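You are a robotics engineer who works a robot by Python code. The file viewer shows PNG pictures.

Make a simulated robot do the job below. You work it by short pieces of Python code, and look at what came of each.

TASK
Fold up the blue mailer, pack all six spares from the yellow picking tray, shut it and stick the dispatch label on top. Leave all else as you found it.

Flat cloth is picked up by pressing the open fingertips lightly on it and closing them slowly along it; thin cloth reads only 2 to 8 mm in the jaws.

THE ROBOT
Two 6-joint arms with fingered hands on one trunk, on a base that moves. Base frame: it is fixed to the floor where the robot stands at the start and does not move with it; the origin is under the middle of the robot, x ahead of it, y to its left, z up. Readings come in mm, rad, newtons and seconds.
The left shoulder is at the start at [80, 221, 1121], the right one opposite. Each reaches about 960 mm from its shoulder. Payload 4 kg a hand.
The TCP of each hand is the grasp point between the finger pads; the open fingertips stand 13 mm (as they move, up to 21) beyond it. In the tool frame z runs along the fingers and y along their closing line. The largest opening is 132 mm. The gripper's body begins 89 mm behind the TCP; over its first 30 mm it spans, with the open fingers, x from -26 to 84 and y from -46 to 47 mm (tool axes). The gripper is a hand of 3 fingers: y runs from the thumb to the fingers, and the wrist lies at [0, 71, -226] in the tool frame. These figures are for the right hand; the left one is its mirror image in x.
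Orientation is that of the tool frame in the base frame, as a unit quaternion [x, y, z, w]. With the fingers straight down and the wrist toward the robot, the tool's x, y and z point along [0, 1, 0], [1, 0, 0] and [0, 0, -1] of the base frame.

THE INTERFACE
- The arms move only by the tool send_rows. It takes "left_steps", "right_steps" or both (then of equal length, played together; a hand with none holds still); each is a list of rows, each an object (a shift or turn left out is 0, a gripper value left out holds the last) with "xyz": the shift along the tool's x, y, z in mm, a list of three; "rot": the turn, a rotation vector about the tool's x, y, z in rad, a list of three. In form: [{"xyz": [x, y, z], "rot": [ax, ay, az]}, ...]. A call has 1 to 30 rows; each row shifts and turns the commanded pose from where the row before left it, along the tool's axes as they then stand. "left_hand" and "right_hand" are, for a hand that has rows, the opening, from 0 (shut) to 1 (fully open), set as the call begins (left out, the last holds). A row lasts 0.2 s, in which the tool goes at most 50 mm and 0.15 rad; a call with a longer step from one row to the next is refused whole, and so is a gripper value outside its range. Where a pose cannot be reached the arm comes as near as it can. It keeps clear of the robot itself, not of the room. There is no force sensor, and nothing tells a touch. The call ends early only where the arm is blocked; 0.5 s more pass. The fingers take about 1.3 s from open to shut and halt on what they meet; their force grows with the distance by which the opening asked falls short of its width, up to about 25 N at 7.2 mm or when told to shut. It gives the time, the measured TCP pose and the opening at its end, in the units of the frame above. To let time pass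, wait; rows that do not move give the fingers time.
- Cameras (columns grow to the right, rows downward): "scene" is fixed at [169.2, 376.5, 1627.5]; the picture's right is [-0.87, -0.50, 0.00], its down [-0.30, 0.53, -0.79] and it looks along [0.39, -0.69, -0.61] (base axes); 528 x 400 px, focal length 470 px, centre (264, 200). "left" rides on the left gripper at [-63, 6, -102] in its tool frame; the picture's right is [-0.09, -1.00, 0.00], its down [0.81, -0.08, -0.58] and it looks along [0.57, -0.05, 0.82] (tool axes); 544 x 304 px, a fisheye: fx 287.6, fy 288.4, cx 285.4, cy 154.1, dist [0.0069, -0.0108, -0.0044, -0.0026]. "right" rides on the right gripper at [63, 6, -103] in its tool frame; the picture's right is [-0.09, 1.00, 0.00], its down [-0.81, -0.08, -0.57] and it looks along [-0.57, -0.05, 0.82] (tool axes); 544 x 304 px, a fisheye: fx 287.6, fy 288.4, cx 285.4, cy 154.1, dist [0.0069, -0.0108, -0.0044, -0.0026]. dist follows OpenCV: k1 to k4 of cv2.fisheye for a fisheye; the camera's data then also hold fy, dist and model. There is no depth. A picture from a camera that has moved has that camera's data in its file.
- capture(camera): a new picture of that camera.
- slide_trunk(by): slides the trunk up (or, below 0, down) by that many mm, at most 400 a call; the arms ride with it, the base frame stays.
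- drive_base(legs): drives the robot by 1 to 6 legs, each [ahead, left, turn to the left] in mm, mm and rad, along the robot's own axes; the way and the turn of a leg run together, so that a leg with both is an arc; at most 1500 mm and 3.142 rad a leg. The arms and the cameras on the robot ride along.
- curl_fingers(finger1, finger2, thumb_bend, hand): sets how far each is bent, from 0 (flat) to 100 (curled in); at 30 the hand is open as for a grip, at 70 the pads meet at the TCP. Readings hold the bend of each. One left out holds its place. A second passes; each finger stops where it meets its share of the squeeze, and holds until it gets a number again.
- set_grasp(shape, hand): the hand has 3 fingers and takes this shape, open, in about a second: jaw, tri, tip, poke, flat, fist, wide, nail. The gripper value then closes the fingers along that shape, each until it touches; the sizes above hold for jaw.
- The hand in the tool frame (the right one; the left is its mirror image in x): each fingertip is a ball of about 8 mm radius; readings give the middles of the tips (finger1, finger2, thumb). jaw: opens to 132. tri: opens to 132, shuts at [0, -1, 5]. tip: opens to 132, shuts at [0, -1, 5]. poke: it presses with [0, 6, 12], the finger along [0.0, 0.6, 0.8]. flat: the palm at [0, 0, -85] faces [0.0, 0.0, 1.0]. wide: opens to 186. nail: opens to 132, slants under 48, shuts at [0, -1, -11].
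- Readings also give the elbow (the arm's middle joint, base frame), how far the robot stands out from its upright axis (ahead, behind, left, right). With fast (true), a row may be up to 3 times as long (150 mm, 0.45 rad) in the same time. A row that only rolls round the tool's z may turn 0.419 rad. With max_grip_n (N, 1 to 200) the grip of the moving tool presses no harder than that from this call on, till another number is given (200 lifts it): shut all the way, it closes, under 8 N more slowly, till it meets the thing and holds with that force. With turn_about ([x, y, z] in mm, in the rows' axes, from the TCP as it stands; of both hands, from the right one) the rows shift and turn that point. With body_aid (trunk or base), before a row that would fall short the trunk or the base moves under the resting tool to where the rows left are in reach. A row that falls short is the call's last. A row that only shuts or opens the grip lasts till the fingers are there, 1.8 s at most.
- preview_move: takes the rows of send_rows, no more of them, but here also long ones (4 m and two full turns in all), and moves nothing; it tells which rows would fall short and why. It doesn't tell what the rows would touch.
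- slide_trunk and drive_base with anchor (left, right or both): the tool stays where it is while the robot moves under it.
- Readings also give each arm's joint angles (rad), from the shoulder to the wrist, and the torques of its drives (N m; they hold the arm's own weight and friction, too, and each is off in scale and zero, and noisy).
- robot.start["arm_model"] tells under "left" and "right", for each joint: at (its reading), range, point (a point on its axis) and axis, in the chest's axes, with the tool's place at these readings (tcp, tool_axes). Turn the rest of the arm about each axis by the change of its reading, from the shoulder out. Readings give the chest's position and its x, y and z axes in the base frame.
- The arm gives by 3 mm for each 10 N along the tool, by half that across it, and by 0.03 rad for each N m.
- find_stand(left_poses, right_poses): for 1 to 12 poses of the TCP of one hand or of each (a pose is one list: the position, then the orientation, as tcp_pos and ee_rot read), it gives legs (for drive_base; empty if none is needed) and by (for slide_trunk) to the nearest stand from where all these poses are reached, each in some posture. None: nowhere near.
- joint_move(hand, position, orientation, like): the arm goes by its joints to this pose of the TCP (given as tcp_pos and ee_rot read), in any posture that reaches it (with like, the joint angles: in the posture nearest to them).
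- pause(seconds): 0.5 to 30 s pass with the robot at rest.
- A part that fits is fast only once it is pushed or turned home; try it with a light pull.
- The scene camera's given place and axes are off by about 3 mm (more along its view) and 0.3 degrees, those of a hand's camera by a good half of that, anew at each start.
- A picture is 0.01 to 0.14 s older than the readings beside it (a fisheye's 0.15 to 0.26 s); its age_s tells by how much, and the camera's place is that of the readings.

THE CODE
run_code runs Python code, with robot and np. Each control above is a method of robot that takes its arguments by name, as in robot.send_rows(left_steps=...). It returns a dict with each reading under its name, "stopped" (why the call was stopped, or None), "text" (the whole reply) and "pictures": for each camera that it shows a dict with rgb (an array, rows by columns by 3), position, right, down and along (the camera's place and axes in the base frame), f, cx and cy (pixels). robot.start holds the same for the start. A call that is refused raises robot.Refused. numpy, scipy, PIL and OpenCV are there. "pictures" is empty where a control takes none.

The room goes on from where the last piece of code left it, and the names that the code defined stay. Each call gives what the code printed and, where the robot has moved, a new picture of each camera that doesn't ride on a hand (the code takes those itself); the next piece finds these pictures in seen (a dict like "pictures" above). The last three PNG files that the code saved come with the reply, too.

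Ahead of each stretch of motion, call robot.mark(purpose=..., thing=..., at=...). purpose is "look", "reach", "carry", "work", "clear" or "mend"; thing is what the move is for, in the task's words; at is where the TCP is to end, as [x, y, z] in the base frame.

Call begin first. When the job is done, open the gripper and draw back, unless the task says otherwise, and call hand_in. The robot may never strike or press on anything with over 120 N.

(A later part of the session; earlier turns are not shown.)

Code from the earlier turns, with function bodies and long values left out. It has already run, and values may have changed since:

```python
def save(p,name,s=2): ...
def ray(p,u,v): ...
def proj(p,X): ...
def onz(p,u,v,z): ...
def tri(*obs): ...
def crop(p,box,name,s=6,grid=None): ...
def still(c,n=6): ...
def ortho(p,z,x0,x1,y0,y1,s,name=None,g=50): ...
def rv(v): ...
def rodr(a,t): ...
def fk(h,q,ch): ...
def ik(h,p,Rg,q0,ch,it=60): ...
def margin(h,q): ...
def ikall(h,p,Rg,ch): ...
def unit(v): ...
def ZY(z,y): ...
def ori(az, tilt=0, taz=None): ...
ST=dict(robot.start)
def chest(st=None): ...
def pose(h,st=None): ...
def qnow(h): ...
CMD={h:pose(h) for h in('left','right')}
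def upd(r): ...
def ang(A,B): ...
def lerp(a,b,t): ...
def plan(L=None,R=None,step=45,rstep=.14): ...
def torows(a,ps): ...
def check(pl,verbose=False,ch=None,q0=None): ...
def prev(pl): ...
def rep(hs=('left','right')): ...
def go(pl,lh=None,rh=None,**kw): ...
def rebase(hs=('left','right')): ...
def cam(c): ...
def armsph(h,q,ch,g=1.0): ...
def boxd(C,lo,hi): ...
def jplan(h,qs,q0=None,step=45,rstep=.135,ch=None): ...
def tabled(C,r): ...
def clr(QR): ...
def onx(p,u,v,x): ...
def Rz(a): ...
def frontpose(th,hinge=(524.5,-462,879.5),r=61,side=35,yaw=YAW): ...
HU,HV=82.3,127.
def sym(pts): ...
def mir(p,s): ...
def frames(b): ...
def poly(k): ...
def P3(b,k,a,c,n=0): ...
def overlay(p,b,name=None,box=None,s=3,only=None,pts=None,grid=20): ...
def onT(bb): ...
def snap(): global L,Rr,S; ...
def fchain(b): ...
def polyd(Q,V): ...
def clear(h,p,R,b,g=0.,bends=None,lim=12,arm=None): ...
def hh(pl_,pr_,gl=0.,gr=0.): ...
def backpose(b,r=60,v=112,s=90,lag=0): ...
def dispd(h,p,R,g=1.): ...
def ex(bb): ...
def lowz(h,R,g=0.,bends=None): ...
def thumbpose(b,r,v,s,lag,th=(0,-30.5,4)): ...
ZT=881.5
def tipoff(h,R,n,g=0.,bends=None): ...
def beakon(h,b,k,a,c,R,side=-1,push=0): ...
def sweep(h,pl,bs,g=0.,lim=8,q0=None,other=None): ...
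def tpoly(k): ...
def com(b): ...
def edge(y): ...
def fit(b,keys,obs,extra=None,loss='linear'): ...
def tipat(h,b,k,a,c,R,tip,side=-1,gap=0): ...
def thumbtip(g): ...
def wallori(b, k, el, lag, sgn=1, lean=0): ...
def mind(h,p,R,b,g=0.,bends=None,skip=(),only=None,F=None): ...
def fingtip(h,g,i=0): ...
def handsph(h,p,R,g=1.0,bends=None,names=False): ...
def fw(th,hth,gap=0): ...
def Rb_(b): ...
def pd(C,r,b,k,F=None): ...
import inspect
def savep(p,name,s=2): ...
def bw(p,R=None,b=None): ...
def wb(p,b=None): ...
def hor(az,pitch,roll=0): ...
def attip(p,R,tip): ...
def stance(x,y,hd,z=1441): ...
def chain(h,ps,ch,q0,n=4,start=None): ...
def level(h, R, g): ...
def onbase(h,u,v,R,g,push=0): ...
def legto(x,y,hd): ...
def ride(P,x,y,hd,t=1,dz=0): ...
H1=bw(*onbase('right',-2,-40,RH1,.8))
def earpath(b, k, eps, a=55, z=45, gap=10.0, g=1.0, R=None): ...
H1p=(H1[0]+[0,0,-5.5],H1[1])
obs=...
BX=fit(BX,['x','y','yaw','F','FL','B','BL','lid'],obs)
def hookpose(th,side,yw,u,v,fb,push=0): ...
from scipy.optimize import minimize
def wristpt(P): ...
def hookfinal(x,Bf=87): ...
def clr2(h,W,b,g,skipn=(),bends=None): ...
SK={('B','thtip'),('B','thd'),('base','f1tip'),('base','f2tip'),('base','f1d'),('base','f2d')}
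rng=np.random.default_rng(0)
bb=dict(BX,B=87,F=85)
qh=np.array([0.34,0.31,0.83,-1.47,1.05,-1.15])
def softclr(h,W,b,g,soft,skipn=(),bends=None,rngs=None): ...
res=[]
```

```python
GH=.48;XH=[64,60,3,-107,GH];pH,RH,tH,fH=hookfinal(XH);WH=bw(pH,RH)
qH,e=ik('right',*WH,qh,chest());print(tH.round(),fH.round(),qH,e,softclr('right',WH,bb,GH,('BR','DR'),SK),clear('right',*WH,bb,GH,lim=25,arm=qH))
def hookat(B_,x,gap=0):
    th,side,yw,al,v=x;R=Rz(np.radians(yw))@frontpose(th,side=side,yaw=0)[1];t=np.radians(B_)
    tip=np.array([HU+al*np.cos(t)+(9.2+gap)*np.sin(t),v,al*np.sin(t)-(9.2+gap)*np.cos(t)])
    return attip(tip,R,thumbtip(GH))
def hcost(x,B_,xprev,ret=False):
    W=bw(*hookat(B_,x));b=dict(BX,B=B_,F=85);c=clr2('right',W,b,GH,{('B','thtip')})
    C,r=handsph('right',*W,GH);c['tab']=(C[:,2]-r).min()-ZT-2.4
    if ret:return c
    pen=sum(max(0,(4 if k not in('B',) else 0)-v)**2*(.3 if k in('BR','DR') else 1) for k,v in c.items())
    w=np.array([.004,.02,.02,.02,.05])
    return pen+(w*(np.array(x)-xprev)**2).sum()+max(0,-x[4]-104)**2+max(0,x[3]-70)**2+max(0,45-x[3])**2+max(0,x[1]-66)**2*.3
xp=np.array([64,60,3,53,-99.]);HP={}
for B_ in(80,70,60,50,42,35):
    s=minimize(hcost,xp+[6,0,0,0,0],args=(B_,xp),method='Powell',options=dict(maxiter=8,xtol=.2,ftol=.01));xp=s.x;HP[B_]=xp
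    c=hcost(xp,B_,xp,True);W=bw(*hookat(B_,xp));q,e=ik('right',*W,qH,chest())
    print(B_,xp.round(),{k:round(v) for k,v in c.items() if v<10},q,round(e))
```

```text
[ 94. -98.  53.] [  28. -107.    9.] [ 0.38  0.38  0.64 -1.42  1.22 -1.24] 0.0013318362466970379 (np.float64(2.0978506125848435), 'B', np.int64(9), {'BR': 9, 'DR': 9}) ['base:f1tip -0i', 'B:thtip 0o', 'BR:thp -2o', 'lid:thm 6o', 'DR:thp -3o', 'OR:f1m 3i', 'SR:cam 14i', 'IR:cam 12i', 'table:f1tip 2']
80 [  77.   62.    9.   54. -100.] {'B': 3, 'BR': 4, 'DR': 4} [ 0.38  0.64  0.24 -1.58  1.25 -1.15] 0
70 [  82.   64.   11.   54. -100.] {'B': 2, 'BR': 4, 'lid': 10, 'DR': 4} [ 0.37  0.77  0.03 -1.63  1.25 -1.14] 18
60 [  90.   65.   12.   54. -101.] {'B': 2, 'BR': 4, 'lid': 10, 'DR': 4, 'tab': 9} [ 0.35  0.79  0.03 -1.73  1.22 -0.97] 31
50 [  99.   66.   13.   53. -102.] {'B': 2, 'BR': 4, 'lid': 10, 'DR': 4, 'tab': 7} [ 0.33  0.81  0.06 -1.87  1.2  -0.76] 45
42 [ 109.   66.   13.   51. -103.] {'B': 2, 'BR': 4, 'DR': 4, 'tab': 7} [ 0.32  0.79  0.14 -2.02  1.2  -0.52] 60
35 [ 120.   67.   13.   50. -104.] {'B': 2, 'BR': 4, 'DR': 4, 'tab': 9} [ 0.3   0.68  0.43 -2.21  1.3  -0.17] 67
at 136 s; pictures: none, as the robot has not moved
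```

```python
RPs=[bw(*hookat(B_,HP[B_])) for B_ in(35,50,70)]+[WH]
RQ=[np.array(q) for q in([0.3,0.4,0.8,-2.2,1.3,-0.17],[0.33,0.4,0.8,-1.87,1.2,-0.76],[0.37,0.4,0.8,-1.63,1.25,-1.14],qH)]
LPs=[bw(*x) for x in [((0,40,14),ori(180)),attip((-40,270,-12),hor(-65,0),(0,-75,4)),attip((10,170,110),hor(-80,10),(0,-75,4)),((20,140,90),hor(-90,0)),((15,100,60),hor(-90,45)),((10,123,25),hor(-90,88))]]
LQ=[np.array(q) for q in([-0.69,0.03,1.62,-0.48,-1.14,-2.33],[0.36,-0.1,1.51,0.62,-1.33,-1.5],[0.04,0.12,1.65,0.69,-1.63,-1.31],[0.11,0.36,0.84,0.89,-1.39,-1.91],[-0.22,0.27,1.29,0.09,-1.55,-1.32],[-0.51,0.47,0.94,-0.6,-1.78,-1.05])]
def score(ch,h,ps,qs):
    m=9;out=[]
    for P,q0 in zip(ps,qs):
        q,e=ik(h,*P,q0,ch,it=40);mm=margin(h,q)-e*.02;mm=min(mm,(q[2]-.25),abs(q[4])-.2);m=min(m,mm);out.append(q)
    return m,out
res=[]
for x in(68,110,150):
  for y in(-426,-470,-510):
    for hd in(9,17,25):
      for z in(1440,1490,1536):
        ch=stance(x,y,hd,z);a=score(ch,'left',LPs,LQ)[0];b=score(ch,'right',RPs,RQ)[0];res.append((round(min(a,b),2),x,y,hd,z,round(a,2),round(b,2)))
for r in sorted(res,reverse=True)[:16]:print(r)
print([r for r in res if r[1:4]==(68,-426,9)])
```

```text
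(np.float64(0.25), 150, -510, 25, 1536, np.float64(0.25), np.float64(0.56))
(np.float64(0.21), 150, -470, 25, 1536, np.float64(0.21), np.float64(0.53))
(np.float64(0.21), 150, -510, 17, 1536, np.float64(0.21), np.float64(0.37))
(np.float64(0.19), 110, -510, 25, 1490, np.float64(0.19), np.float64(0.59))
(np.float64(0.18), 150, -426, 25, 1536, np.float64(0.18), np.float64(0.47))
(np.float64(0.17), 150, -470, 17, 1536, np.float64(0.17), np.float64(0.35))
(np.float64(0.16), 110, -510, 25, 1536, np.float64(0.26), np.float64(0.16))
(np.float64(0.15), 110, -470, 25, 1490, np.float64(0.15), np.float64(0.56))
(np.float64(0.14), 150, -510, 25, 1490, np.float64(0.14), np.float64(0.59))
(np.float64(0.14), 110, -510, 17, 1490, np.float64(0.14), np.float64(0.39))
(np.float64(0.14), 68, -510, 25, 1490, np.float64(0.26), np.float64(0.14))
(np.float64(0.14), 68, -510, 25, 1440, np.float64(0.14), np.float64(0.57))
(np.float64(0.13), 150, -426, 17, 1536, np.float64(0.13), np.float64(0.27))
(np.float64(0.12), 110, -426, 25, 1490, np.float64(0.12), np.float64(0.5))
(np.float64(0.11), 68, -470, 25, 1440, np.float64(0.11), np.float64(0.54))
(np.float64(0.1), 150, -470, 25, 1490, np.float64(0.1), np.float64(0.52))
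[(np.float64(-0.35), 68, -426, 9, 1440, np.float64(-0.23), np.float64(-0.35)), (np.float64(-0.89), 68, -426, 9, 1490, np.float64(0.09), np.float64(-0.89)), (np.float64(-1.42), 68, -426, 9, 1536, np.float64(0.21), np.float64(-1.42))]
at 136 s; pictures: none, as the robot has not moved
```

```python
res=[]
for x in(130,170):
  for y in(-500,-540,-580):
    for hd in(22,30,38):
      for z in(1536,):
        ch=stance(x,y,hd,z);a=score(ch,'left',LPs,LQ);b=score(ch,'right',RPs,RQ);res.append((round(min(a[0],b[0]),2),x,y,hd,z,round(a[0],2),round(b[0],2),a[1][-1].round(2).tolist(),a[1][0].round(2).tolist()))
for r in sorted(res,reverse=True)[:8]:print(r)
b35=dict(BX,F=85)
for x in ([120,67,13,50,-104],[130,66,8,55,-100],[140,66,5,58,-100],[125,66,10,56,-100]):
  for gap in(4,):
    p,R=hookat(35.7,x,gap)
    for d in([0,-1,0],-R[:,2],[.25,-1,.18],[.4,-1,.28]):
        d=unit(d);o=[]
        for s in(0,20,40,60,80,110):
            W=bw(p+d*s,R);c=clr2('right',W,b35,GH);C,r=handsph('right',*W,GH);c['tab']=(C[:,2]-r).min()-ZT;k=min(c,key=c.get);o.append('%s%.0f'%(k,c[k]))
        print(x,d.round(2),o)
```

```text
(np.float64(0.29), 170, -500, 38, 1536, np.float64(0.29), np.float64(0.55), [-0.82, 0.38, 1.11, -0.62, -1.72, -1.24], [-0.93, 0.18, 1.35, -0.36, -0.92, -2.55])
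(np.float64(0.29), 130, -500, 30, 1536, np.float64(0.29), np.float64(0.5), [-0.69, 0.41, 1.05, -0.62, -1.71, -1.22], [-0.8, 0.21, 1.31, -0.37, -0.91, -2.54])
(np.float64(0.25), 130, -500, 22, 1536, np.float64(0.25), np.float64(0.32), [-0.57, 0.31, 1.21, -0.62, -1.76, -1.23], [-0.69, 0.12, 1.42, -0.39, -0.95, -2.51])
(np.float64(0.24), 170, -500, 30, 1536, np.float64(0.24), np.float64(0.61), [-0.71, 0.28, 1.24, -0.62, -1.77, -1.24], [-0.82, 0.1, 1.45, -0.38, -0.95, -2.52])
(np.float64(0.23), 130, -540, 22, 1536, np.float64(0.23), np.float64(0.33), [-0.49, 0.29, 1.23, -0.64, -1.72, -1.3], [-0.6, 0.1, 1.45, -0.32, -0.92, -2.62])
(np.float64(0.22), 170, -540, 30, 1536, np.float64(0.22), np.float64(0.68), [-0.62, 0.27, 1.27, -0.64, -1.72, -1.32], [-0.73, 0.07, 1.48, -0.32, -0.92, -2.63])
(np.float64(0.2), 170, -500, 22, 1536, np.float64(0.2), np.float64(0.63), [-0.59, 0.19, 1.37, -0.62, -1.81, -1.25], [-0.72, 0.02, 1.54, -0.4, -0.98, -2.49])
(np.float64(0.19), 170, -580, 30, 1536, np.float64(0.19), np.float64(0.72), [-0.54, 0.26, 1.28, -0.65, -1.68, -1.39], [-0.63, 0.06, 1.5, -0.25, -0.9, -2.75])
[120, 67, 13, 50, -104] [ 0. -1.  0.] ['B4', 'B4', 'BR4', 'BR4', 'BR4', 'BR8']
[120, 67, 13, 50, -104] [ 0.4  -0.85  0.34] ['B4', 'B3', 'BR2', 'BR3', 'BR11', 'DR21']
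[120, 67, 13, 50, -104] [ 0.24 -0.96  0.17] ['B4', 'B4', 'BR4', 'BR4', 'BR4', 'BR15']
[120, 67, 13, 50, -104] [ 0.36 -0.9   0.25] ['B4', 'B4', 'BR4', 'BR4', 'BR9', 'BR26']
[130, 66, 8, 55, -100] [ 0. -1.  0.] ['B4', 'B4', 'BR4', 'BR4', 'BR4', 'BR5']
[130, 66, 8, 55, -100] [ 0.39 -0.87  0.31] ['B4', 'B3', 'BR3', 'DR5', 'DR8', 'DR18']
[130, 66, 8, 55, -100] [ 0.24 -0.96  0.17] ['B4', 'B4', 'BR4', 'BR4', 'BR5', 'BR18']
[130, 66, 8, 55, -100] [ 0.36 -0.9   0.25] ['B4', 'B4', 'BR4', 'BR6', 'BR12', 'DR26']
[140, 66, 5, 58, -100] [ 0. -1.  0.] ['B4', 'B4', 'BR4', 'BR4', 'BR4', 'BR5']
[140, 66, 5, 58, -100] [ 0.39 -0.88  0.26] ['B4', 'B4', 'BR5', 'DR7', 'DR11', 'DR21']
[140, 66, 5, 58, -100] [ 0.24 -0.96  0.17] ['B4', 'B4', 'BR4', 'BR4', 'BR6', 'BR20']
[140, 66, 5, 58, -100] [ 0.36 -0.9   0.25] ['B4', 'B4', 'BR4', 'BR7', 'DR12', 'DR24']
[125, 66, 10, 56, -100] [ 0. -1.  0.] ['DR3', 'B4', 'BR4', 'BR4', 'BR4', 'BR5']
[125, 66, 10, 56, -100] [ 0.39 -0.86  0.33] ['DR3', 'B3', 'BR2', 'DR3', 'DR6', 'DR16']
[125, 66, 10, 56, -100] [ 0.24 -0.96  0.17] ['DR3', 'B4', 'BR4', 'BR4', 'BR5', 'BR19']
[125, 66, 10, 56, -100] [ 0.36 -0.9   0.25] ['DR3', 'B4', 'BR4', 'BR6', 'BR13', 'DR25']
at 136 s; pictures: none, as the robot has not moved
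```

```python
STN=(135,-505,28)
def unride(P,x,y,hd):
    bx,by,bh=ST['robot x, y, heading'];Rd=Rz(np.radians(hd)-bh);return np.array([bx,by,0])+Rd.T@(P[0]-np.array([x,y,0])),Rd.T@P[1]
DIN=unit([.3,-.93,.21]);XIN=[124,66,11,53,-102]
pin,Rin=hookat(35.7,XIN,7);PRE=bw(pin+DIN*115,Rin)
Rpre=unride((PRE[0]+[-25,-25,45],PRE[1]),*STN)
HL=bw(*onbase('left',-3,35,ori(188),.8))
Lpre=(pose('left')[0]+[-4,-12,62],CMD['left'][1])
pl=plan(L=[Lpre,None],R=[(H1[0]+[0,-45,85],H1[1]),Rpre],step=[30,45]);check(pl)
bq=dict(BX,F=86)
sweep('left',pl['left'][:4],bq,.8,lim=15);sweep('right',pl['right'],bq,.8,lim=15)
for t in np.linspace(0,1,6):
    a,b=ride(Lpre,*STN,t),ride(Rpre,*STN,t);print(wb(a[0]).round(),clear('left',*a,bq,.8,lim=30),wb(b[0]).round(),clear('right',*b,bq,GH,lim=30))
print(clear('left',*HL,bq,.8,lim=30),[clear('left',*HL,dict(bq,B=B_),.8,lim=20) for B_ in(50,70,88)],[hh(HL,P,.8,GH) for P in RPs])
print('wrist',wristpt(PRE),wristpt(Rpre))
```

```text
left rows 11 margin 0.61 err 0.0 jump 0.04 |q6|min 1.22 elbow zmin 1161 q [-0.72 -0.02  1.88 -0.47 -1.34 -2.39]
right rows 11 margin 0.43 err 0.1 jump 0.21 |q6|min 1.07 elbow zmin 1166 q [ 0.8   0.53  0.78 -2.27  1.58 -0.06]
0 [ 496. -370.  952.] m0.65  [] 
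1 [ 495. -372.  967.] m0.64  [] 
2 [ 493. -374.  982.] m0.62  [] 
3 [ 492. -376.  997.] m0.61  [] 
0 [ 601. -471.  917.] m0.46  ['F:f2tip 4i'] 
1 [ 601. -483.  939.] m0.44  ['F:f2tip 4i'] 
2 [ 601. -494.  962.] m0.44  ['F:f2tip 4i'] 
3 [ 601. -505.  985.] m0.43  ['F:f1tip 11i'] 
4 [ 602. -540.  986.] m0.48  ['F:f1tip 13i', 'FR:f1tip 14i'] 
5 [ 604. -575.  987.] m0.52  [] 
6 [ 606. -609.  988.] m0.54  [] 
7 [ 608. -644.  990.] m0.49  [] 
8 [ 610. -679.  991.] m0.45  [] 
9 [ 611. -713.  992.] m0.43  [] 
10 [ 613. -748.  993.] m0.43  [] 
[-98.  65. 114.] [] [ -51. -323.  111.] []
[-87.  75. 114.] [] [ -14. -309.  111.] []
[-77.  85. 114.] [] [  20. -294.  111.] []
[-69.  94. 114.] [] [  53. -277.  111.] []
[-64. 104. 114.] [] [  82. -259.  111.] []
[-59. 113. 114.] [] [ 110. -239.  111.] []
['base:f1tip 0i', 'F:f1m 7i', 'B:thtip 18i', 'table:f1tip 2'] [['base:f1tip 0i', 'F:f1m 7i', 'B:thtip 18i', 'table:f1tip 2'], ['base:f1tip 0i', 'F:f1m 7i', 'B:thtip 18i', 'table:f1tip 2'], ['base:f1tip 0i', 'F:f1m 7i', 'B:thm 14i', 'table:f1tip 2']] [(121, 'box', 'f2tip'), (120, 'box', 'f2tip'), (119, 'box', 'f2tip'), (119, 'f2m', 'f2tip')]
wrist [ 850.2  -803.72 1064.36] [ 617.8  -954.39 1109.36]
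at 136 s; pictures: none, as the robot has not moved
```

```python
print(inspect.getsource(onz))
bl,br=onz(S,273,137,885),onz(S,351,97,885);print(bl,br,np.linalg.norm(bl-br))
e=unit(br-bl)
def oncardend(u,v,p0):
    d=ray(S,u,v);o=np.array(S['position']);return o+d*((p0-o)@e)/(d@e)
tl,tr=oncardend(237,43,bl),oncardend(323,14,br);print(tl,tr,np.linalg.norm(tl-bl),np.linalg.norm(tr-br),onz(S,232,120,883))
CARD=np.array([bl+(br-bl)*a+((tl-bl)*(1-a)+(tr-br)*a)*b for a in np.linspace(0,1,31) for b in np.linspace(0,1,22)]+[onz(S,232,120,883)+(bl-onz(S,232,120,883))*t for t in np.linspace(0,1,8)])
def cardd(h,P,g=.5,q=None):
    if q is None: C,r=handsph(h,*P,g)
    else: C,r=armsph(h,q[0],q[1],g)
    return (np.linalg.norm(C[:,None]-CARD,axis=2)-r[:,None]).min()
print([round(cardd('right',P)) for P in [PRE,bw(pin+DIN*60,Rin),bw(pin,Rin)]+RPs])
```

```text
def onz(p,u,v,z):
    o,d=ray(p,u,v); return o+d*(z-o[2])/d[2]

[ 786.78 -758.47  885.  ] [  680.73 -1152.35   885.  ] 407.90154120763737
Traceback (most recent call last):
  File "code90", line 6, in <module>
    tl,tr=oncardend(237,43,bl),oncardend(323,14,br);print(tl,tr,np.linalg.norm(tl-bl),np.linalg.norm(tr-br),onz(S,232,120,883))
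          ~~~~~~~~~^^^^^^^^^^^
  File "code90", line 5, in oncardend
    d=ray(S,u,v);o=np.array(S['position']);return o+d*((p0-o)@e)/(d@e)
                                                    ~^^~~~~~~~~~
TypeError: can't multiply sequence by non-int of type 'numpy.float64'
at 136 s; pictures: none, as the robot has not moved
```

```python
def oncardend(u,v,p0):
    o,d=ray(S,u,v);return o+d*((p0-o)@e)/(d@e)
tl,tr=oncardend(237,43,bl),oncardend(323,14,br);print(tl,tr,np.linalg.norm(tl-bl),np.linalg.norm(tr-br),onz(S,232,120,883))
CARD=np.array([bl+(br-bl)*a+((tl-bl)*(1-a)+(tr-br)*a)*b for a in np.linspace(0,1,31) for b in np.linspace(0,1,22)]+[onz(S,232,120,883)+(bl-onz(S,232,120,883))*t for t in np.linspace(0,1,8)])
def cardd(h,P,g=.5,q=None):
    if q is None: C,r=handsph(h,*P,g)
    else: C,r=armsph(h,q[0],q[1],g)
    return (np.linalg.norm(C[:,None]-CARD,axis=2)-r[:,None]).min()
print([round(cardd('right',P)) for P in [Rpre,PRE,bw(pin+DIN*60,Rin),bw(pin,Rin)]+RPs]);print([wristpt(P).round() for P in RPs])
crop(S,(220,0,380,150),'s.png',s=6,grid=10)
```

```text
[ 935.44 -798.5  1144.14] [  831.53 -1192.95  1145.14] 301.42324964385097 303.4171449553615 [ 962.16 -792.36  883.  ]
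[127, -29, -2, 41, 42, 60, 93, 135]
[array([ 786., -713., 1038.]), array([ 741., -729., 1027.]), array([ 692., -737., 1017.]), array([ 615., -729.,  991.])]
at 136 s; pictures: s.png
```

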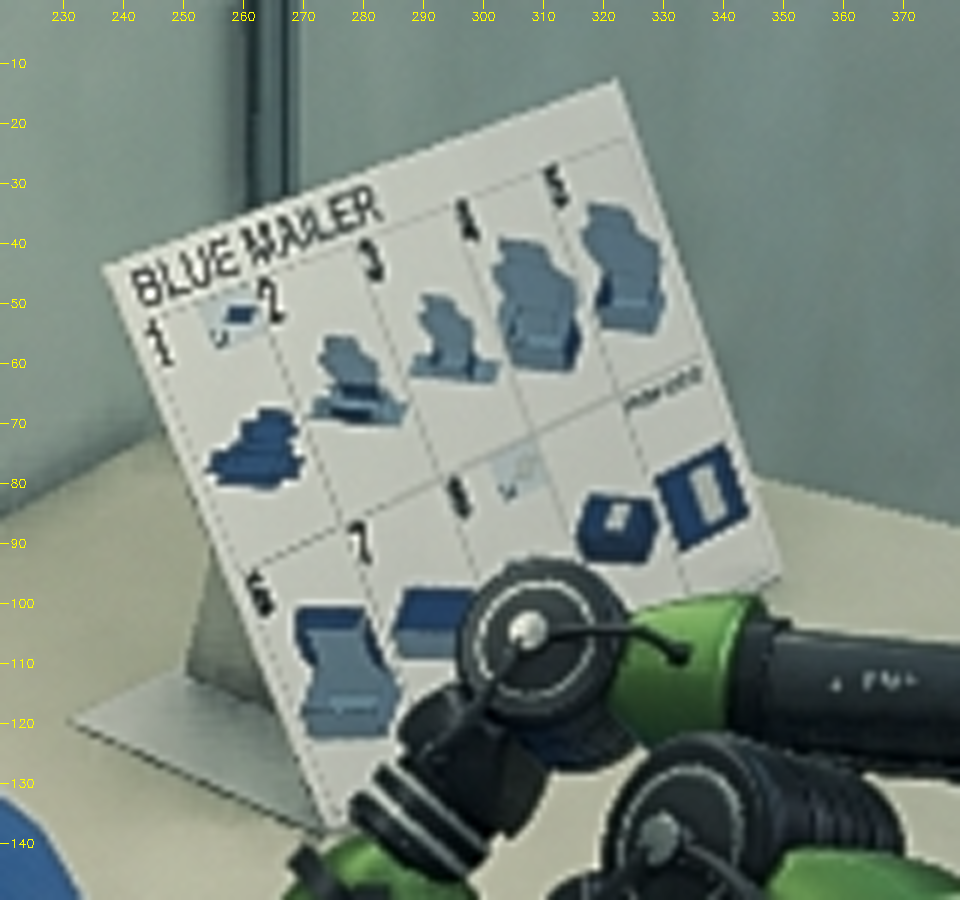

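```python
for az,tilt,taz in[(-90,20,0),(-100,25,0),(-90,30,-30),(-90,35,-45)]:
    R=ori(az,tilt,taz);out=[]
    for B_ in(35.7,60,88):
        b=dict(BX,B=B_,F=85);p=P3(b,'BL',58,-46);W=(p-bw((0,0,0),R)[1][:,2]*4,bw((0,0,0),R)[1]);q,e=ik('left',*W,LQ[-1],chest())
        out.append((round(margin('left',q),2),round(e),clear('left',*W,b,.3 if B_<40 else 0,lim=15),hh(W,H1p,.0,.8)[0]))
    print(az,tilt,taz,q);[print('   ',o) for o in out]
bq=dict(BX,B=88,F=85)
pH,RH,tH,fH=hookfinal(XH,86);WH=bw(pH,RH)
for d in([.0,-1,.2],[.08,-1,.3],[.1,-1,.45]):
    d=unit(d);o=[]
    for s in(0,20,40,60,80,110,140):
        W=bw(pH+[4,0,5]+d*s,RH);c=clr2('right',W,bq,GH);k=min(c,key=c.get);o.append('%s%.0f/%.0f'%(k,c[k],cardd('right',W)))
    print(d.round(2),o)
```

```text
-90 20 0 [-0.56  0.23  1.35 -0.76 -1.72 -0.92]
    (np.float64(0.33), 0, [], 129)
    (np.float64(0.29), 0, ['BL:f2tip -8i'], 127)
    (np.float64(0.29), 0, ['BL:f2tip -9i'], 119)
-100 25 0 [-0.59  0.16  1.41 -0.87 -1.59 -0.97]
    (np.float64(0.45), 0, [], 122)
    (np.float64(0.42), 0, ['BL:f1tip -9i'], 125)
    (np.float64(0.42), 0, ['BL:f1tip -9i'], 122)
-90 30 -30 [-0.47  0.08  1.54 -0.59 -1.5  -0.91]
    (np.float64(0.52), 0, [], 147)
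    (np.float64(0.49), 0, ['BL:f2tip -9o'], 145)
    (np.float64(0.51), 0, ['BL:f2tip -9o'], 141)
-90 35 -45 [-0.38  0.04  1.59 -0.41 -1.39 -0.99]
    (np.float64(0.6), 0, [], 151)
    (np.float64(0.58), 0, ['BL:f2tip -8o'], 149)
    (np.float64(0.61), 0, ['BL:f2tip -8o'], 145)
[ 0.   -0.98  0.2 ] ['DR-3/134', 'B6/117', 'BR5/102', 'BR5/88', 'BR5/76', 'BR13/62', 'IR32/54']
[ 0.08 -0.96  0.29] ['DR-3/134', 'DR6/118', 'BR8/103', 'BR10/89', 'BR13/77', 'BR24/63', 'BR43/53']
[ 0.09 -0.91  0.41] ['DR-3/134', 'DR5/119', 'BR9/106', 'BR12/94', 'DR17/84', 'DR29/71', 'BR41/63']
at 136 s; pictures: none, as the robot has not moved
```

```python
RE=bw((0,0,0),ori(-93,22,-5))[1]
def earp(B_,push=0): return (P3(dict(BX,B=B_),'BL',58,-46)-RE[:,2]*4+[0,0,-push],RE)
E0=earp(BX['B'])
p1=pose('left')[0]+[-4,-6,64]
pl=plan(L=[(p1,lerp(CMD['left'],E0,.1)[1]),(E0[0]-RE[:,2]*58+[-8,0,5],RE),E0],step=[32,45,30]);check(pl)
sweep('left',pl['left'],dict(BX,F=86),.35,lim=14,other=(H1p,.8))
```

```text
left rows 15 margin 0.22 err 0.0 jump 0.11 |q6|min 1.28 elbow zmin 1161 q [-0.49  0.33  1.27 -0.77 -1.63 -1.  ]
0 [ 495. -369.  968.] m0.72  [] (110, 'f2tip', 'f2d')
1 [ 492. -370.  999.] m0.63  [] (122, 'f2tip', 'f2m')
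2 [ 506. -361. 1001.] m0.60  [] (119, 'f2tip', 'f2m')
3 [ 519. -352. 1003.] m0.57  [] (118, 'f2tip', 'f2m')
4 [ 533. -343. 1005.] m0.54  [] (120, 'f2tip', 'f2m')
5 [ 547. -334. 1007.] m0.50  [] (123, 'f2m', 'box')
6 [ 560. -325. 1009.] m0.46  [] (118, 'f2m', 'box')
7 [ 574. -316. 1011.] m0.41  [] (116, 'f2m', 'box')
8 [ 588. -307. 1013.] m0.36  [] (118, 'f2m', 'box')
9 [ 602. -298. 1015.] m0.32  [] (124, 'f2m', 'box')
10 [ 615. -288. 1017.] m0.27  [] (132, 'f2m', 'box')
11 [ 629. -279. 1019.] m0.22  [] (137, 'f1p', 'box')
12 [ 639. -279.  999.] m0.27  [] (134, 'f1p', 'box')
13 [ 649. -278.  980.] m0.33  [] (131, 'f1m', 'thm')
14 [ 659. -277.  960.] m0.38  [] (120, 'f1m', 'thm')
at 136 s; pictures: none, as the robot has not moved
```

```python
robot.mark(purpose='reach',thing='rear-left ear of the blue mailer',at=E0[0].round().tolist())
go(pl,lh=.35,max_grip_n=200)
snap();BX['F']=86;overlay(S,BX,'s.png',box=(110,100,370,330),s=4);overlay(L,BX,'l.png',s=2);overlay(Rr,BX,'r.png',s=2)
```

```text
left tcp [ 658.1 -274.5  959.6] dev [-0.4  2.5 -0.6] rotdev [-0.0, 0.003, 0.002] grip 46.8 q [-0.49  0.32  1.3  -0.77 -1.64 -1.01]
at 141 s; pictures: scene, s.png, l.png, r.png
```

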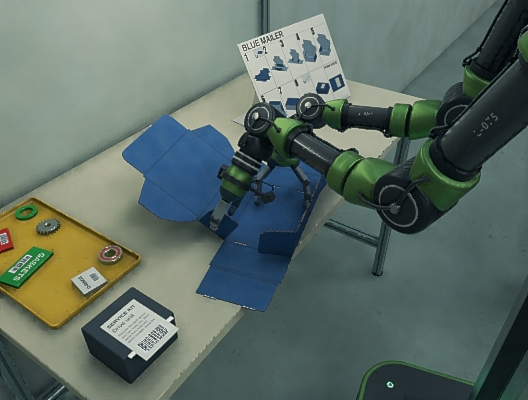

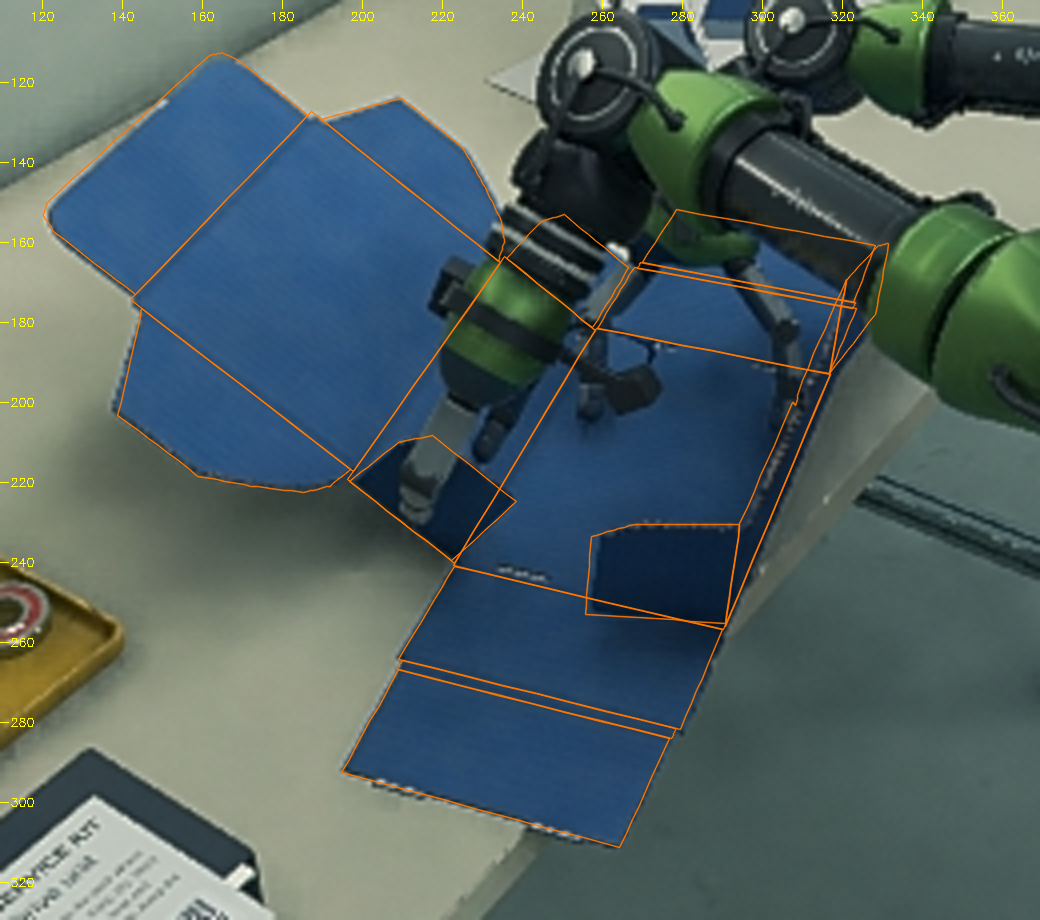

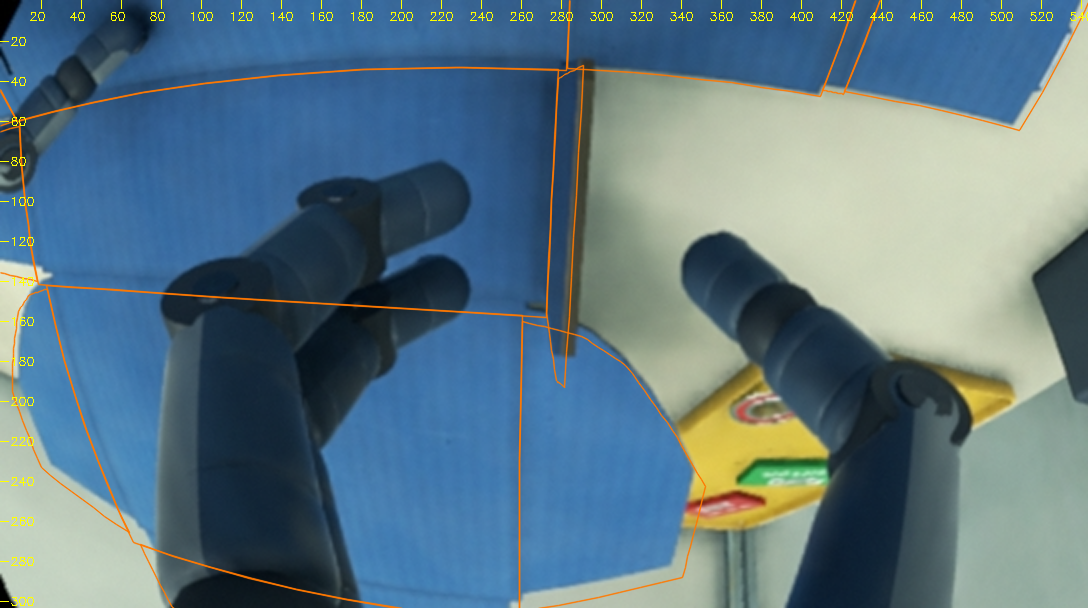

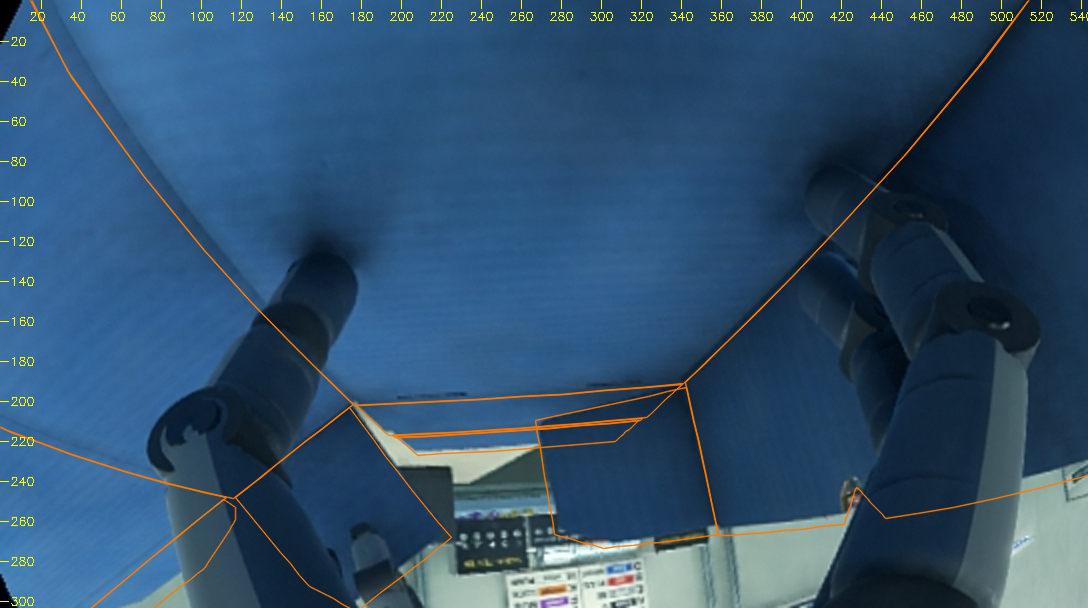

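```python
d=bw((-2.5,0,0))-bw((0,0,0));BX['x']+=d[0];BX['y']+=d[1];BX['F']=88
robot.mark(purpose='work',thing='back wall of the blue mailer, by its ear',at=earp(84)[0].round().tolist())
E0=earp(BX['B']);go({'left':[E0]*3},lh=0.)
pl=plan(L=[earp(b) for b in(44,52,60,68,76,83)],step=20);check(pl)
print(clear('left',*pl['left'][-1],dict(BX,B=83),0,lim=20),clear('right',*pose('right'),dict(BX,B=90),.8,lim=20))
go(pl);upd(robot.pause(seconds=.5));rep(['right'])
snap();BX['B']=83;overlay(S,BX,'s.png',box=(110,40,370,330),s=3);overlay(L,BX,'l.png',s=2);overlay(Rr,BX,'r.png',s=2)
```

```text
left tcp [ 655.6 -274.2  958.5] dev [-0.5  3.3 -1.7] rotdev [-0.0, 0.001, 0.002] grip 18.6 q [-0.49  0.31  1.31 -0.77 -1.64 -1.01]
left rows 6 margin 0.34 err 0.1 jump 0.03 |q6|min 1.65 elbow zmin 1175 q [-0.55  0.19  1.42 -0.77 -1.67 -0.95]
['BL:f2tip -8i'] ['base:f1tip -0i', 'F:f2tip 9i', 'B:thm 11i', 'table:f1tip 2']
left tcp [ 600.2 -286.2  941.5] dev [-1.5  2.   2.3] rotdev [-0.001, -0.013, -0.001] grip 2.8 q [-0.56  0.17  1.45 -0.78 -1.67 -0.95]
right tcp [ 601.6 -459.6  899.2] dev [1.1 0.6 5.2] rotdev [0.004, -0.009, 0.003] grip 105.4 q [ 0.08  0.09  1.37 -2.39  1.01 -0.33]
at 145 s; pictures: scene, s.png, l.png, r.png
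```

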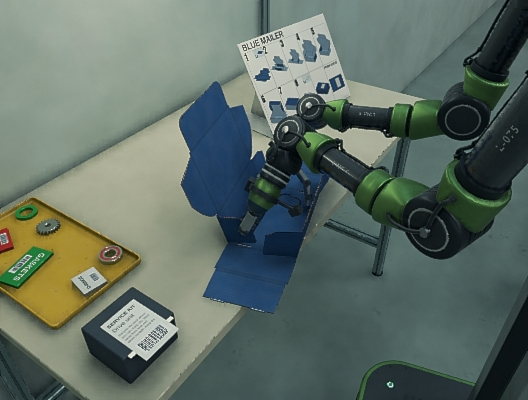

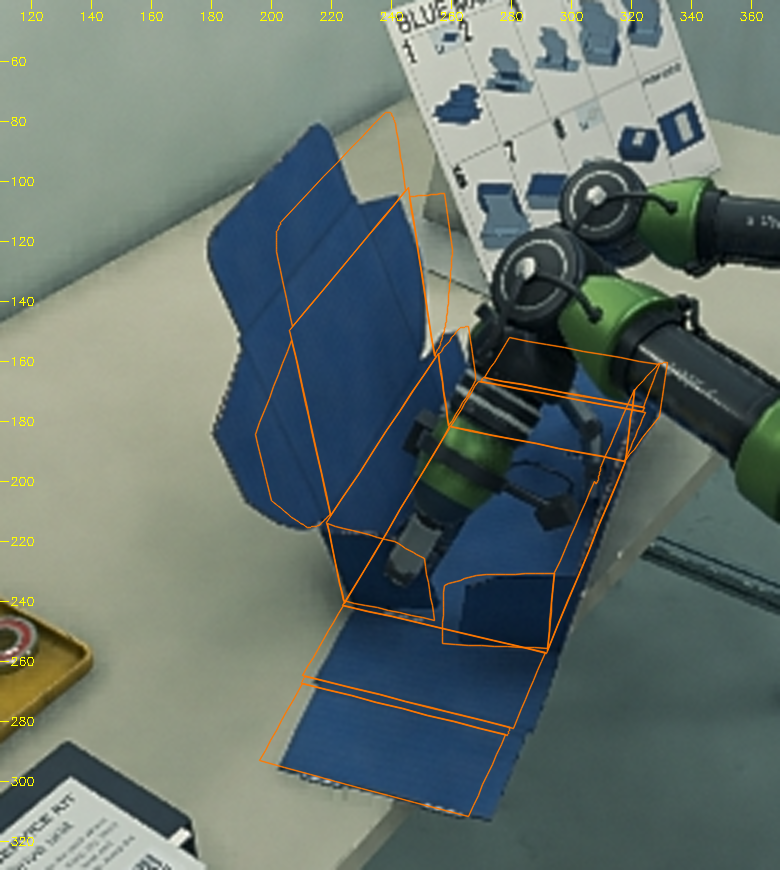

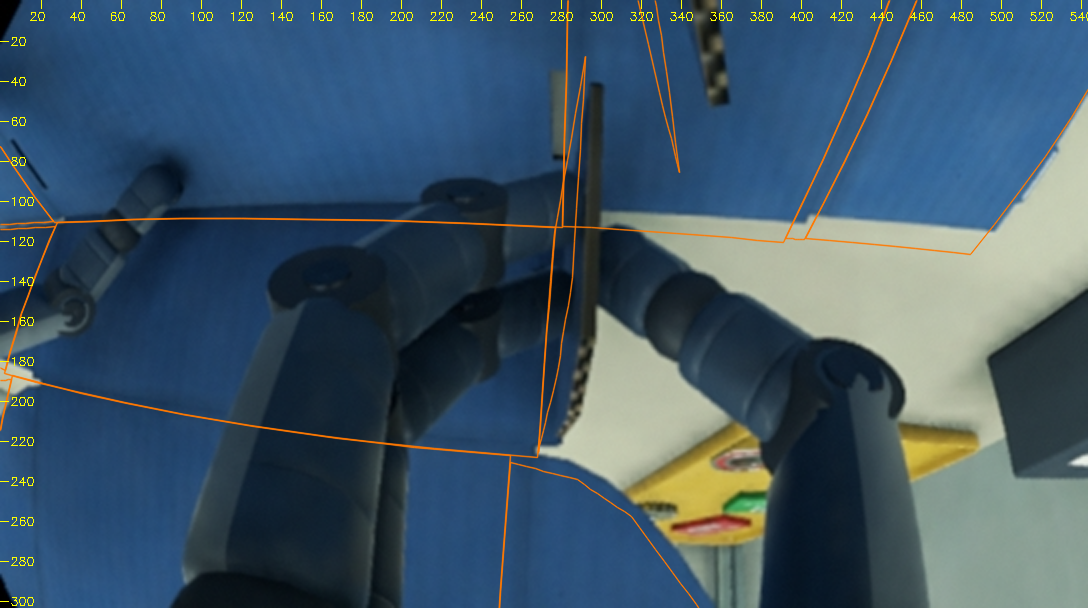

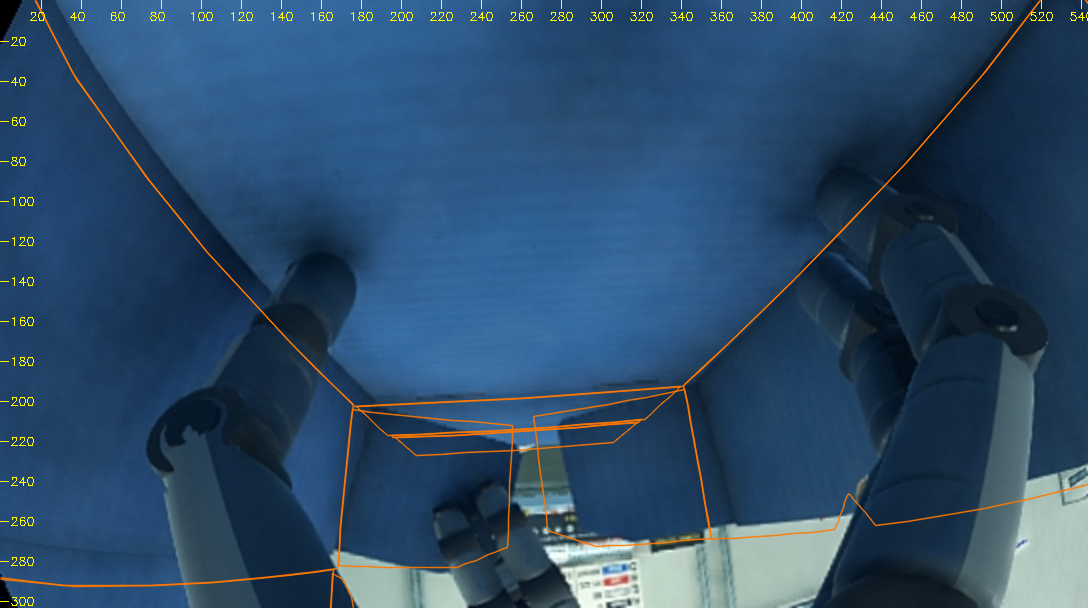

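```python
crop(S,(190,190,320,320),'s.png',s=8,grid=10);crop(S,(160,70,290,230),'s2.png',s=6,grid=10);crop(Rr,(150,170,400,304),'r.png',s=5,grid=10)
```

```text
at 145 s; pictures: s.png, s2.png, r.png
```

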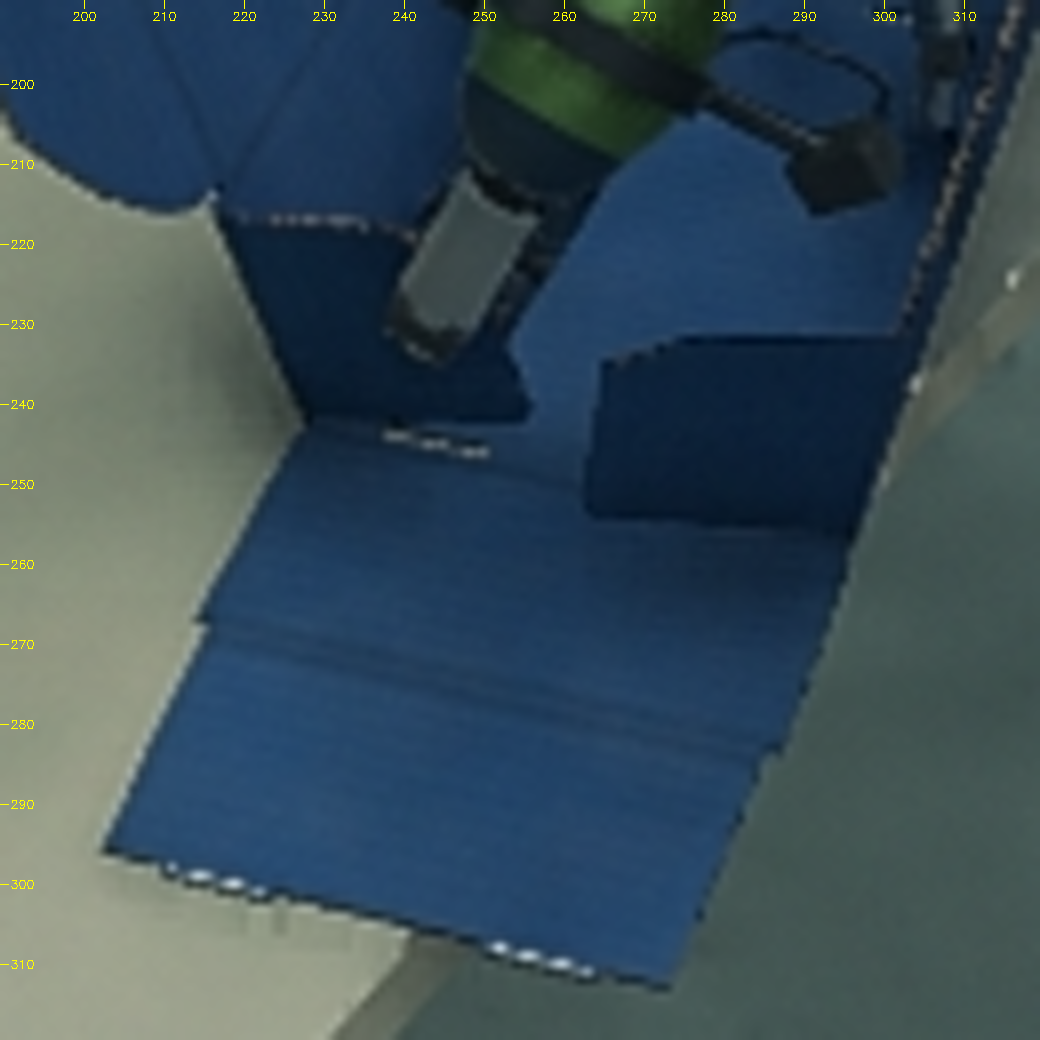

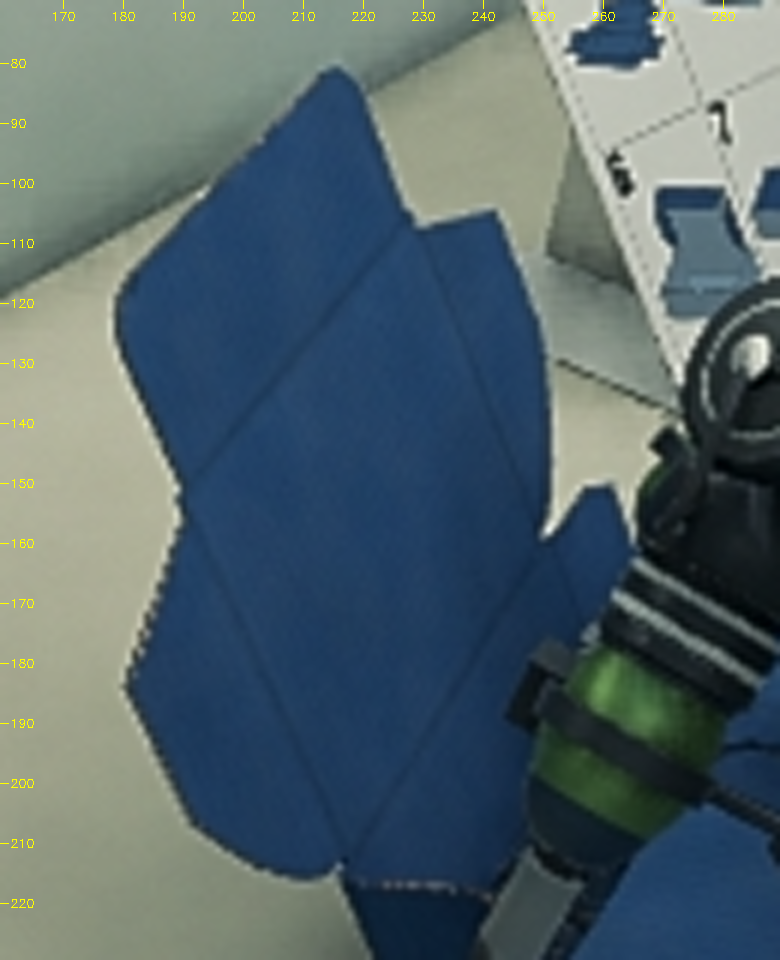

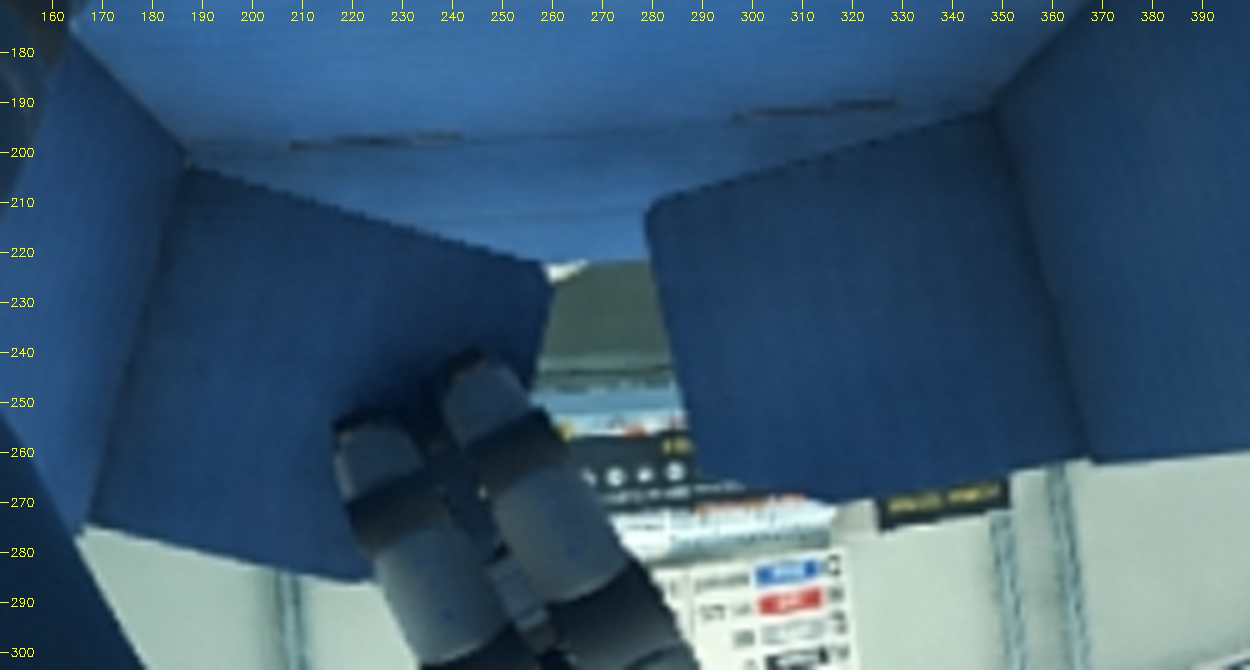

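```python
obs=[(S,'IL',77,-76,202.3,296),(S,'IL',77,76,273.5,313.2),(S,'OL',80,-81.5,213.7,267),(S,'OL',80,81.5,287,284),(S,'FL',79,2.5,262.5,254.3),(S,'FL',79,62,264.7,234.6),(S,'FL',0,78,302,231.3),(S,'BL',79,-2.5,256,242),(S,'BL',0,-78,217,216.5),(S,'DL',73,-122,180.3,183.5),(S,'DL',73,-68,191.5,207),(S,'DR',73,122,242,104.5),(S,'BR',79,62,261,150.5),(S,'BR',0,78,250.5,159.5),
(Rr,'FL',79,2.5,278.5,210.5),(Rr,'FL',79,62,288.5,264),(Rr,'BL',79,-2.5,260.5,223),(Rr,'FL',0,78,367.5,261.5),(Rr,'FL',0,2.5,348.5,191),(Rr,'BL',0,-2.5,187,202),(Rr,'BL',0,-78,167.5,274)]
BX=fit(BX,['x','y','yaw','F','FL','B','BL','lid'],obs)
overlay(L,BX,'l.png',s=2);overlay(Rr,BX,'r.png',s=2)
print(wb(pose('left')[0]),wb(pose('right')[0]))
```

```text
{'x': 592.2, 'y': -422.2, 'yaw': 12.9, 'F': 84.8, 'FL': 71.3, 'B': 72.8, 'BL': 84.3, 'lid': -3.3} res [0.5 0.6 1.1 1.3 1.1 1.1 1.1 1.  1.1 3.4 1.3 1.3 1.8 1.1 0.7 1.9 2.3 2.7 2.1 1.7 3.2]
[ 37.97 130.73  58.4 ] [  0.83 -38.55  16.4 ]
at 145 s; pictures: l.png, r.png
```

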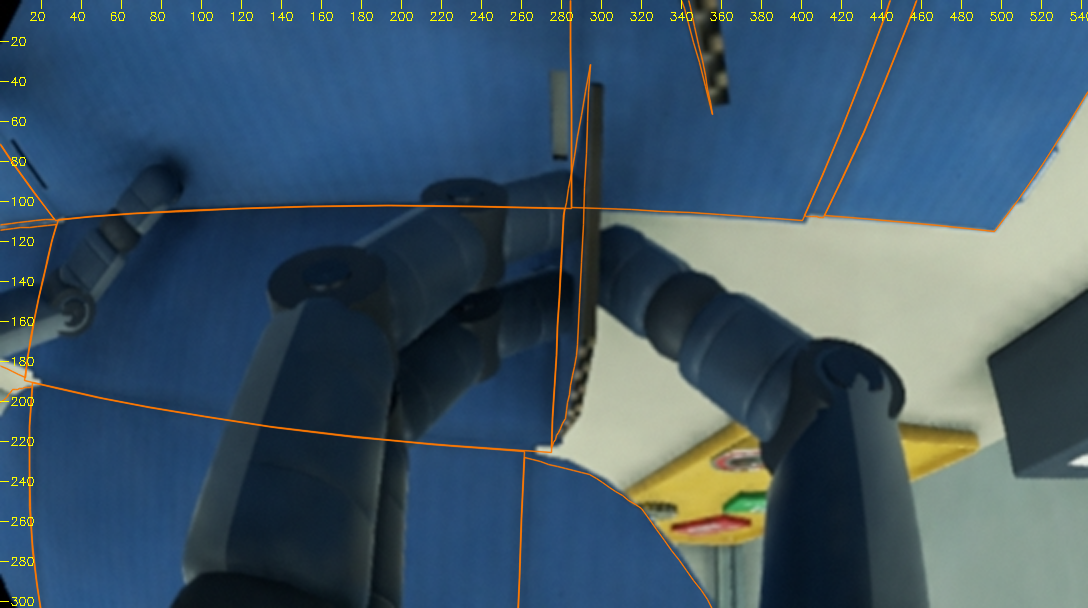

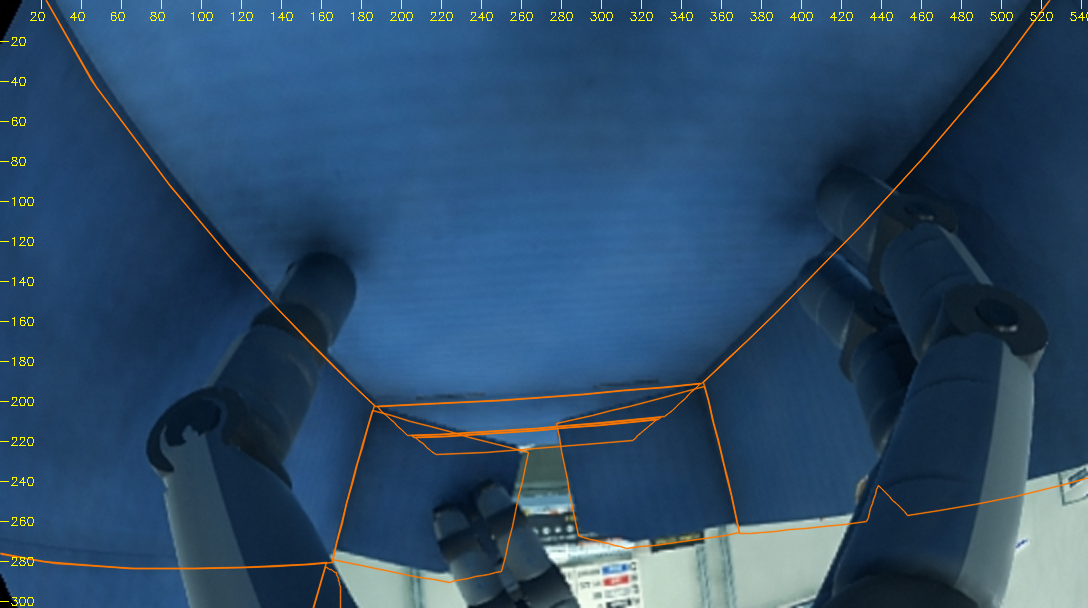

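```python
pl_=CMD['left'][0];dd=lambda v:bw(v)-bw((0,0,0))
robot.mark(purpose='work',thing='back wall of the blue mailer, by its ear',at=(pl_+dd((-13,-2,-17))).round().tolist())
go(plan(L=[(pl_+dd((-7,-1,-7)),RE),(pl_+dd((-13,-2,-17)),RE)],step=12))
upd(robot.pause(seconds=.5))
snap();BX['B']=90;overlay(S,BX,'s.png',box=(110,40,370,330),s=3);overlay(Rr,BX,'r.png',s=2)
pH,RH,tH,fH=hookfinal(XH,86);WH=bw(pH,RH);dH=unit([.06,-1,.3])
P_pre=bw(pH+[6,0,6]+dH*132,RH)
def rpath():
    return plan(R=[(CMD['right'][0]+dd((3,-22,30)),CMD['right'][1]),(bw((20,-190,78)),lerp(CMD['right'],P_pre,.8)[1]),bw((52,-238,88),RH),P_pre],step=42)
pl=rpath();check(pl);sweep('right',pl['right'],BX,GH,lim=16);print([round(cardd('right',P)) for P in pl['right']])
```

```text
left tcp [ 587.4 -291.9  925.1] dev [-2.1  1.1  2.9] rotdev [0.002, -0.013, -0.002] grip 2.8 q [-0.57  0.15  1.43 -0.77 -1.66 -0.91]
right rows 8 margin 0.42 err 6.5 jump 0.35 |q6|min 1.10 elbow zmin 1167 q [ 0.59  0.53  0.58 -1.57  1.41 -1.13]
0 [ 608. -481.  924.] m0.46  ['B:thp 9i', 'lid:thp 9i'] 
1 [ 620. -511.  933.] m0.65  ['B:thm 10i', 'BR:thp 14i', 'lid:thp 9i', 'DR:thp 9i'] 
2 [ 631. -542.  942.] m0.81  ['B:thm 11i', 'BR:thm 11i', 'lid:thm 14i', 'DR:thp 9i'] 
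3 [ 643. -572.  952.] m0.73  ['BR:thd 15i', 'DR:thm 12i'] 
4 [ 654. -603.  961.] m0.65  [] 
5 [ 675. -623.  966.] m0.61  [] 
6 [ 696. -643.  971.] m0.42  [] 
7 [ 714. -630.  965.] m0.55 ERR7 [] 
[221, 191, 163, 138, 116, 94, 71, 56]
at 146 s; pictures: scene, s.png, r.png
```

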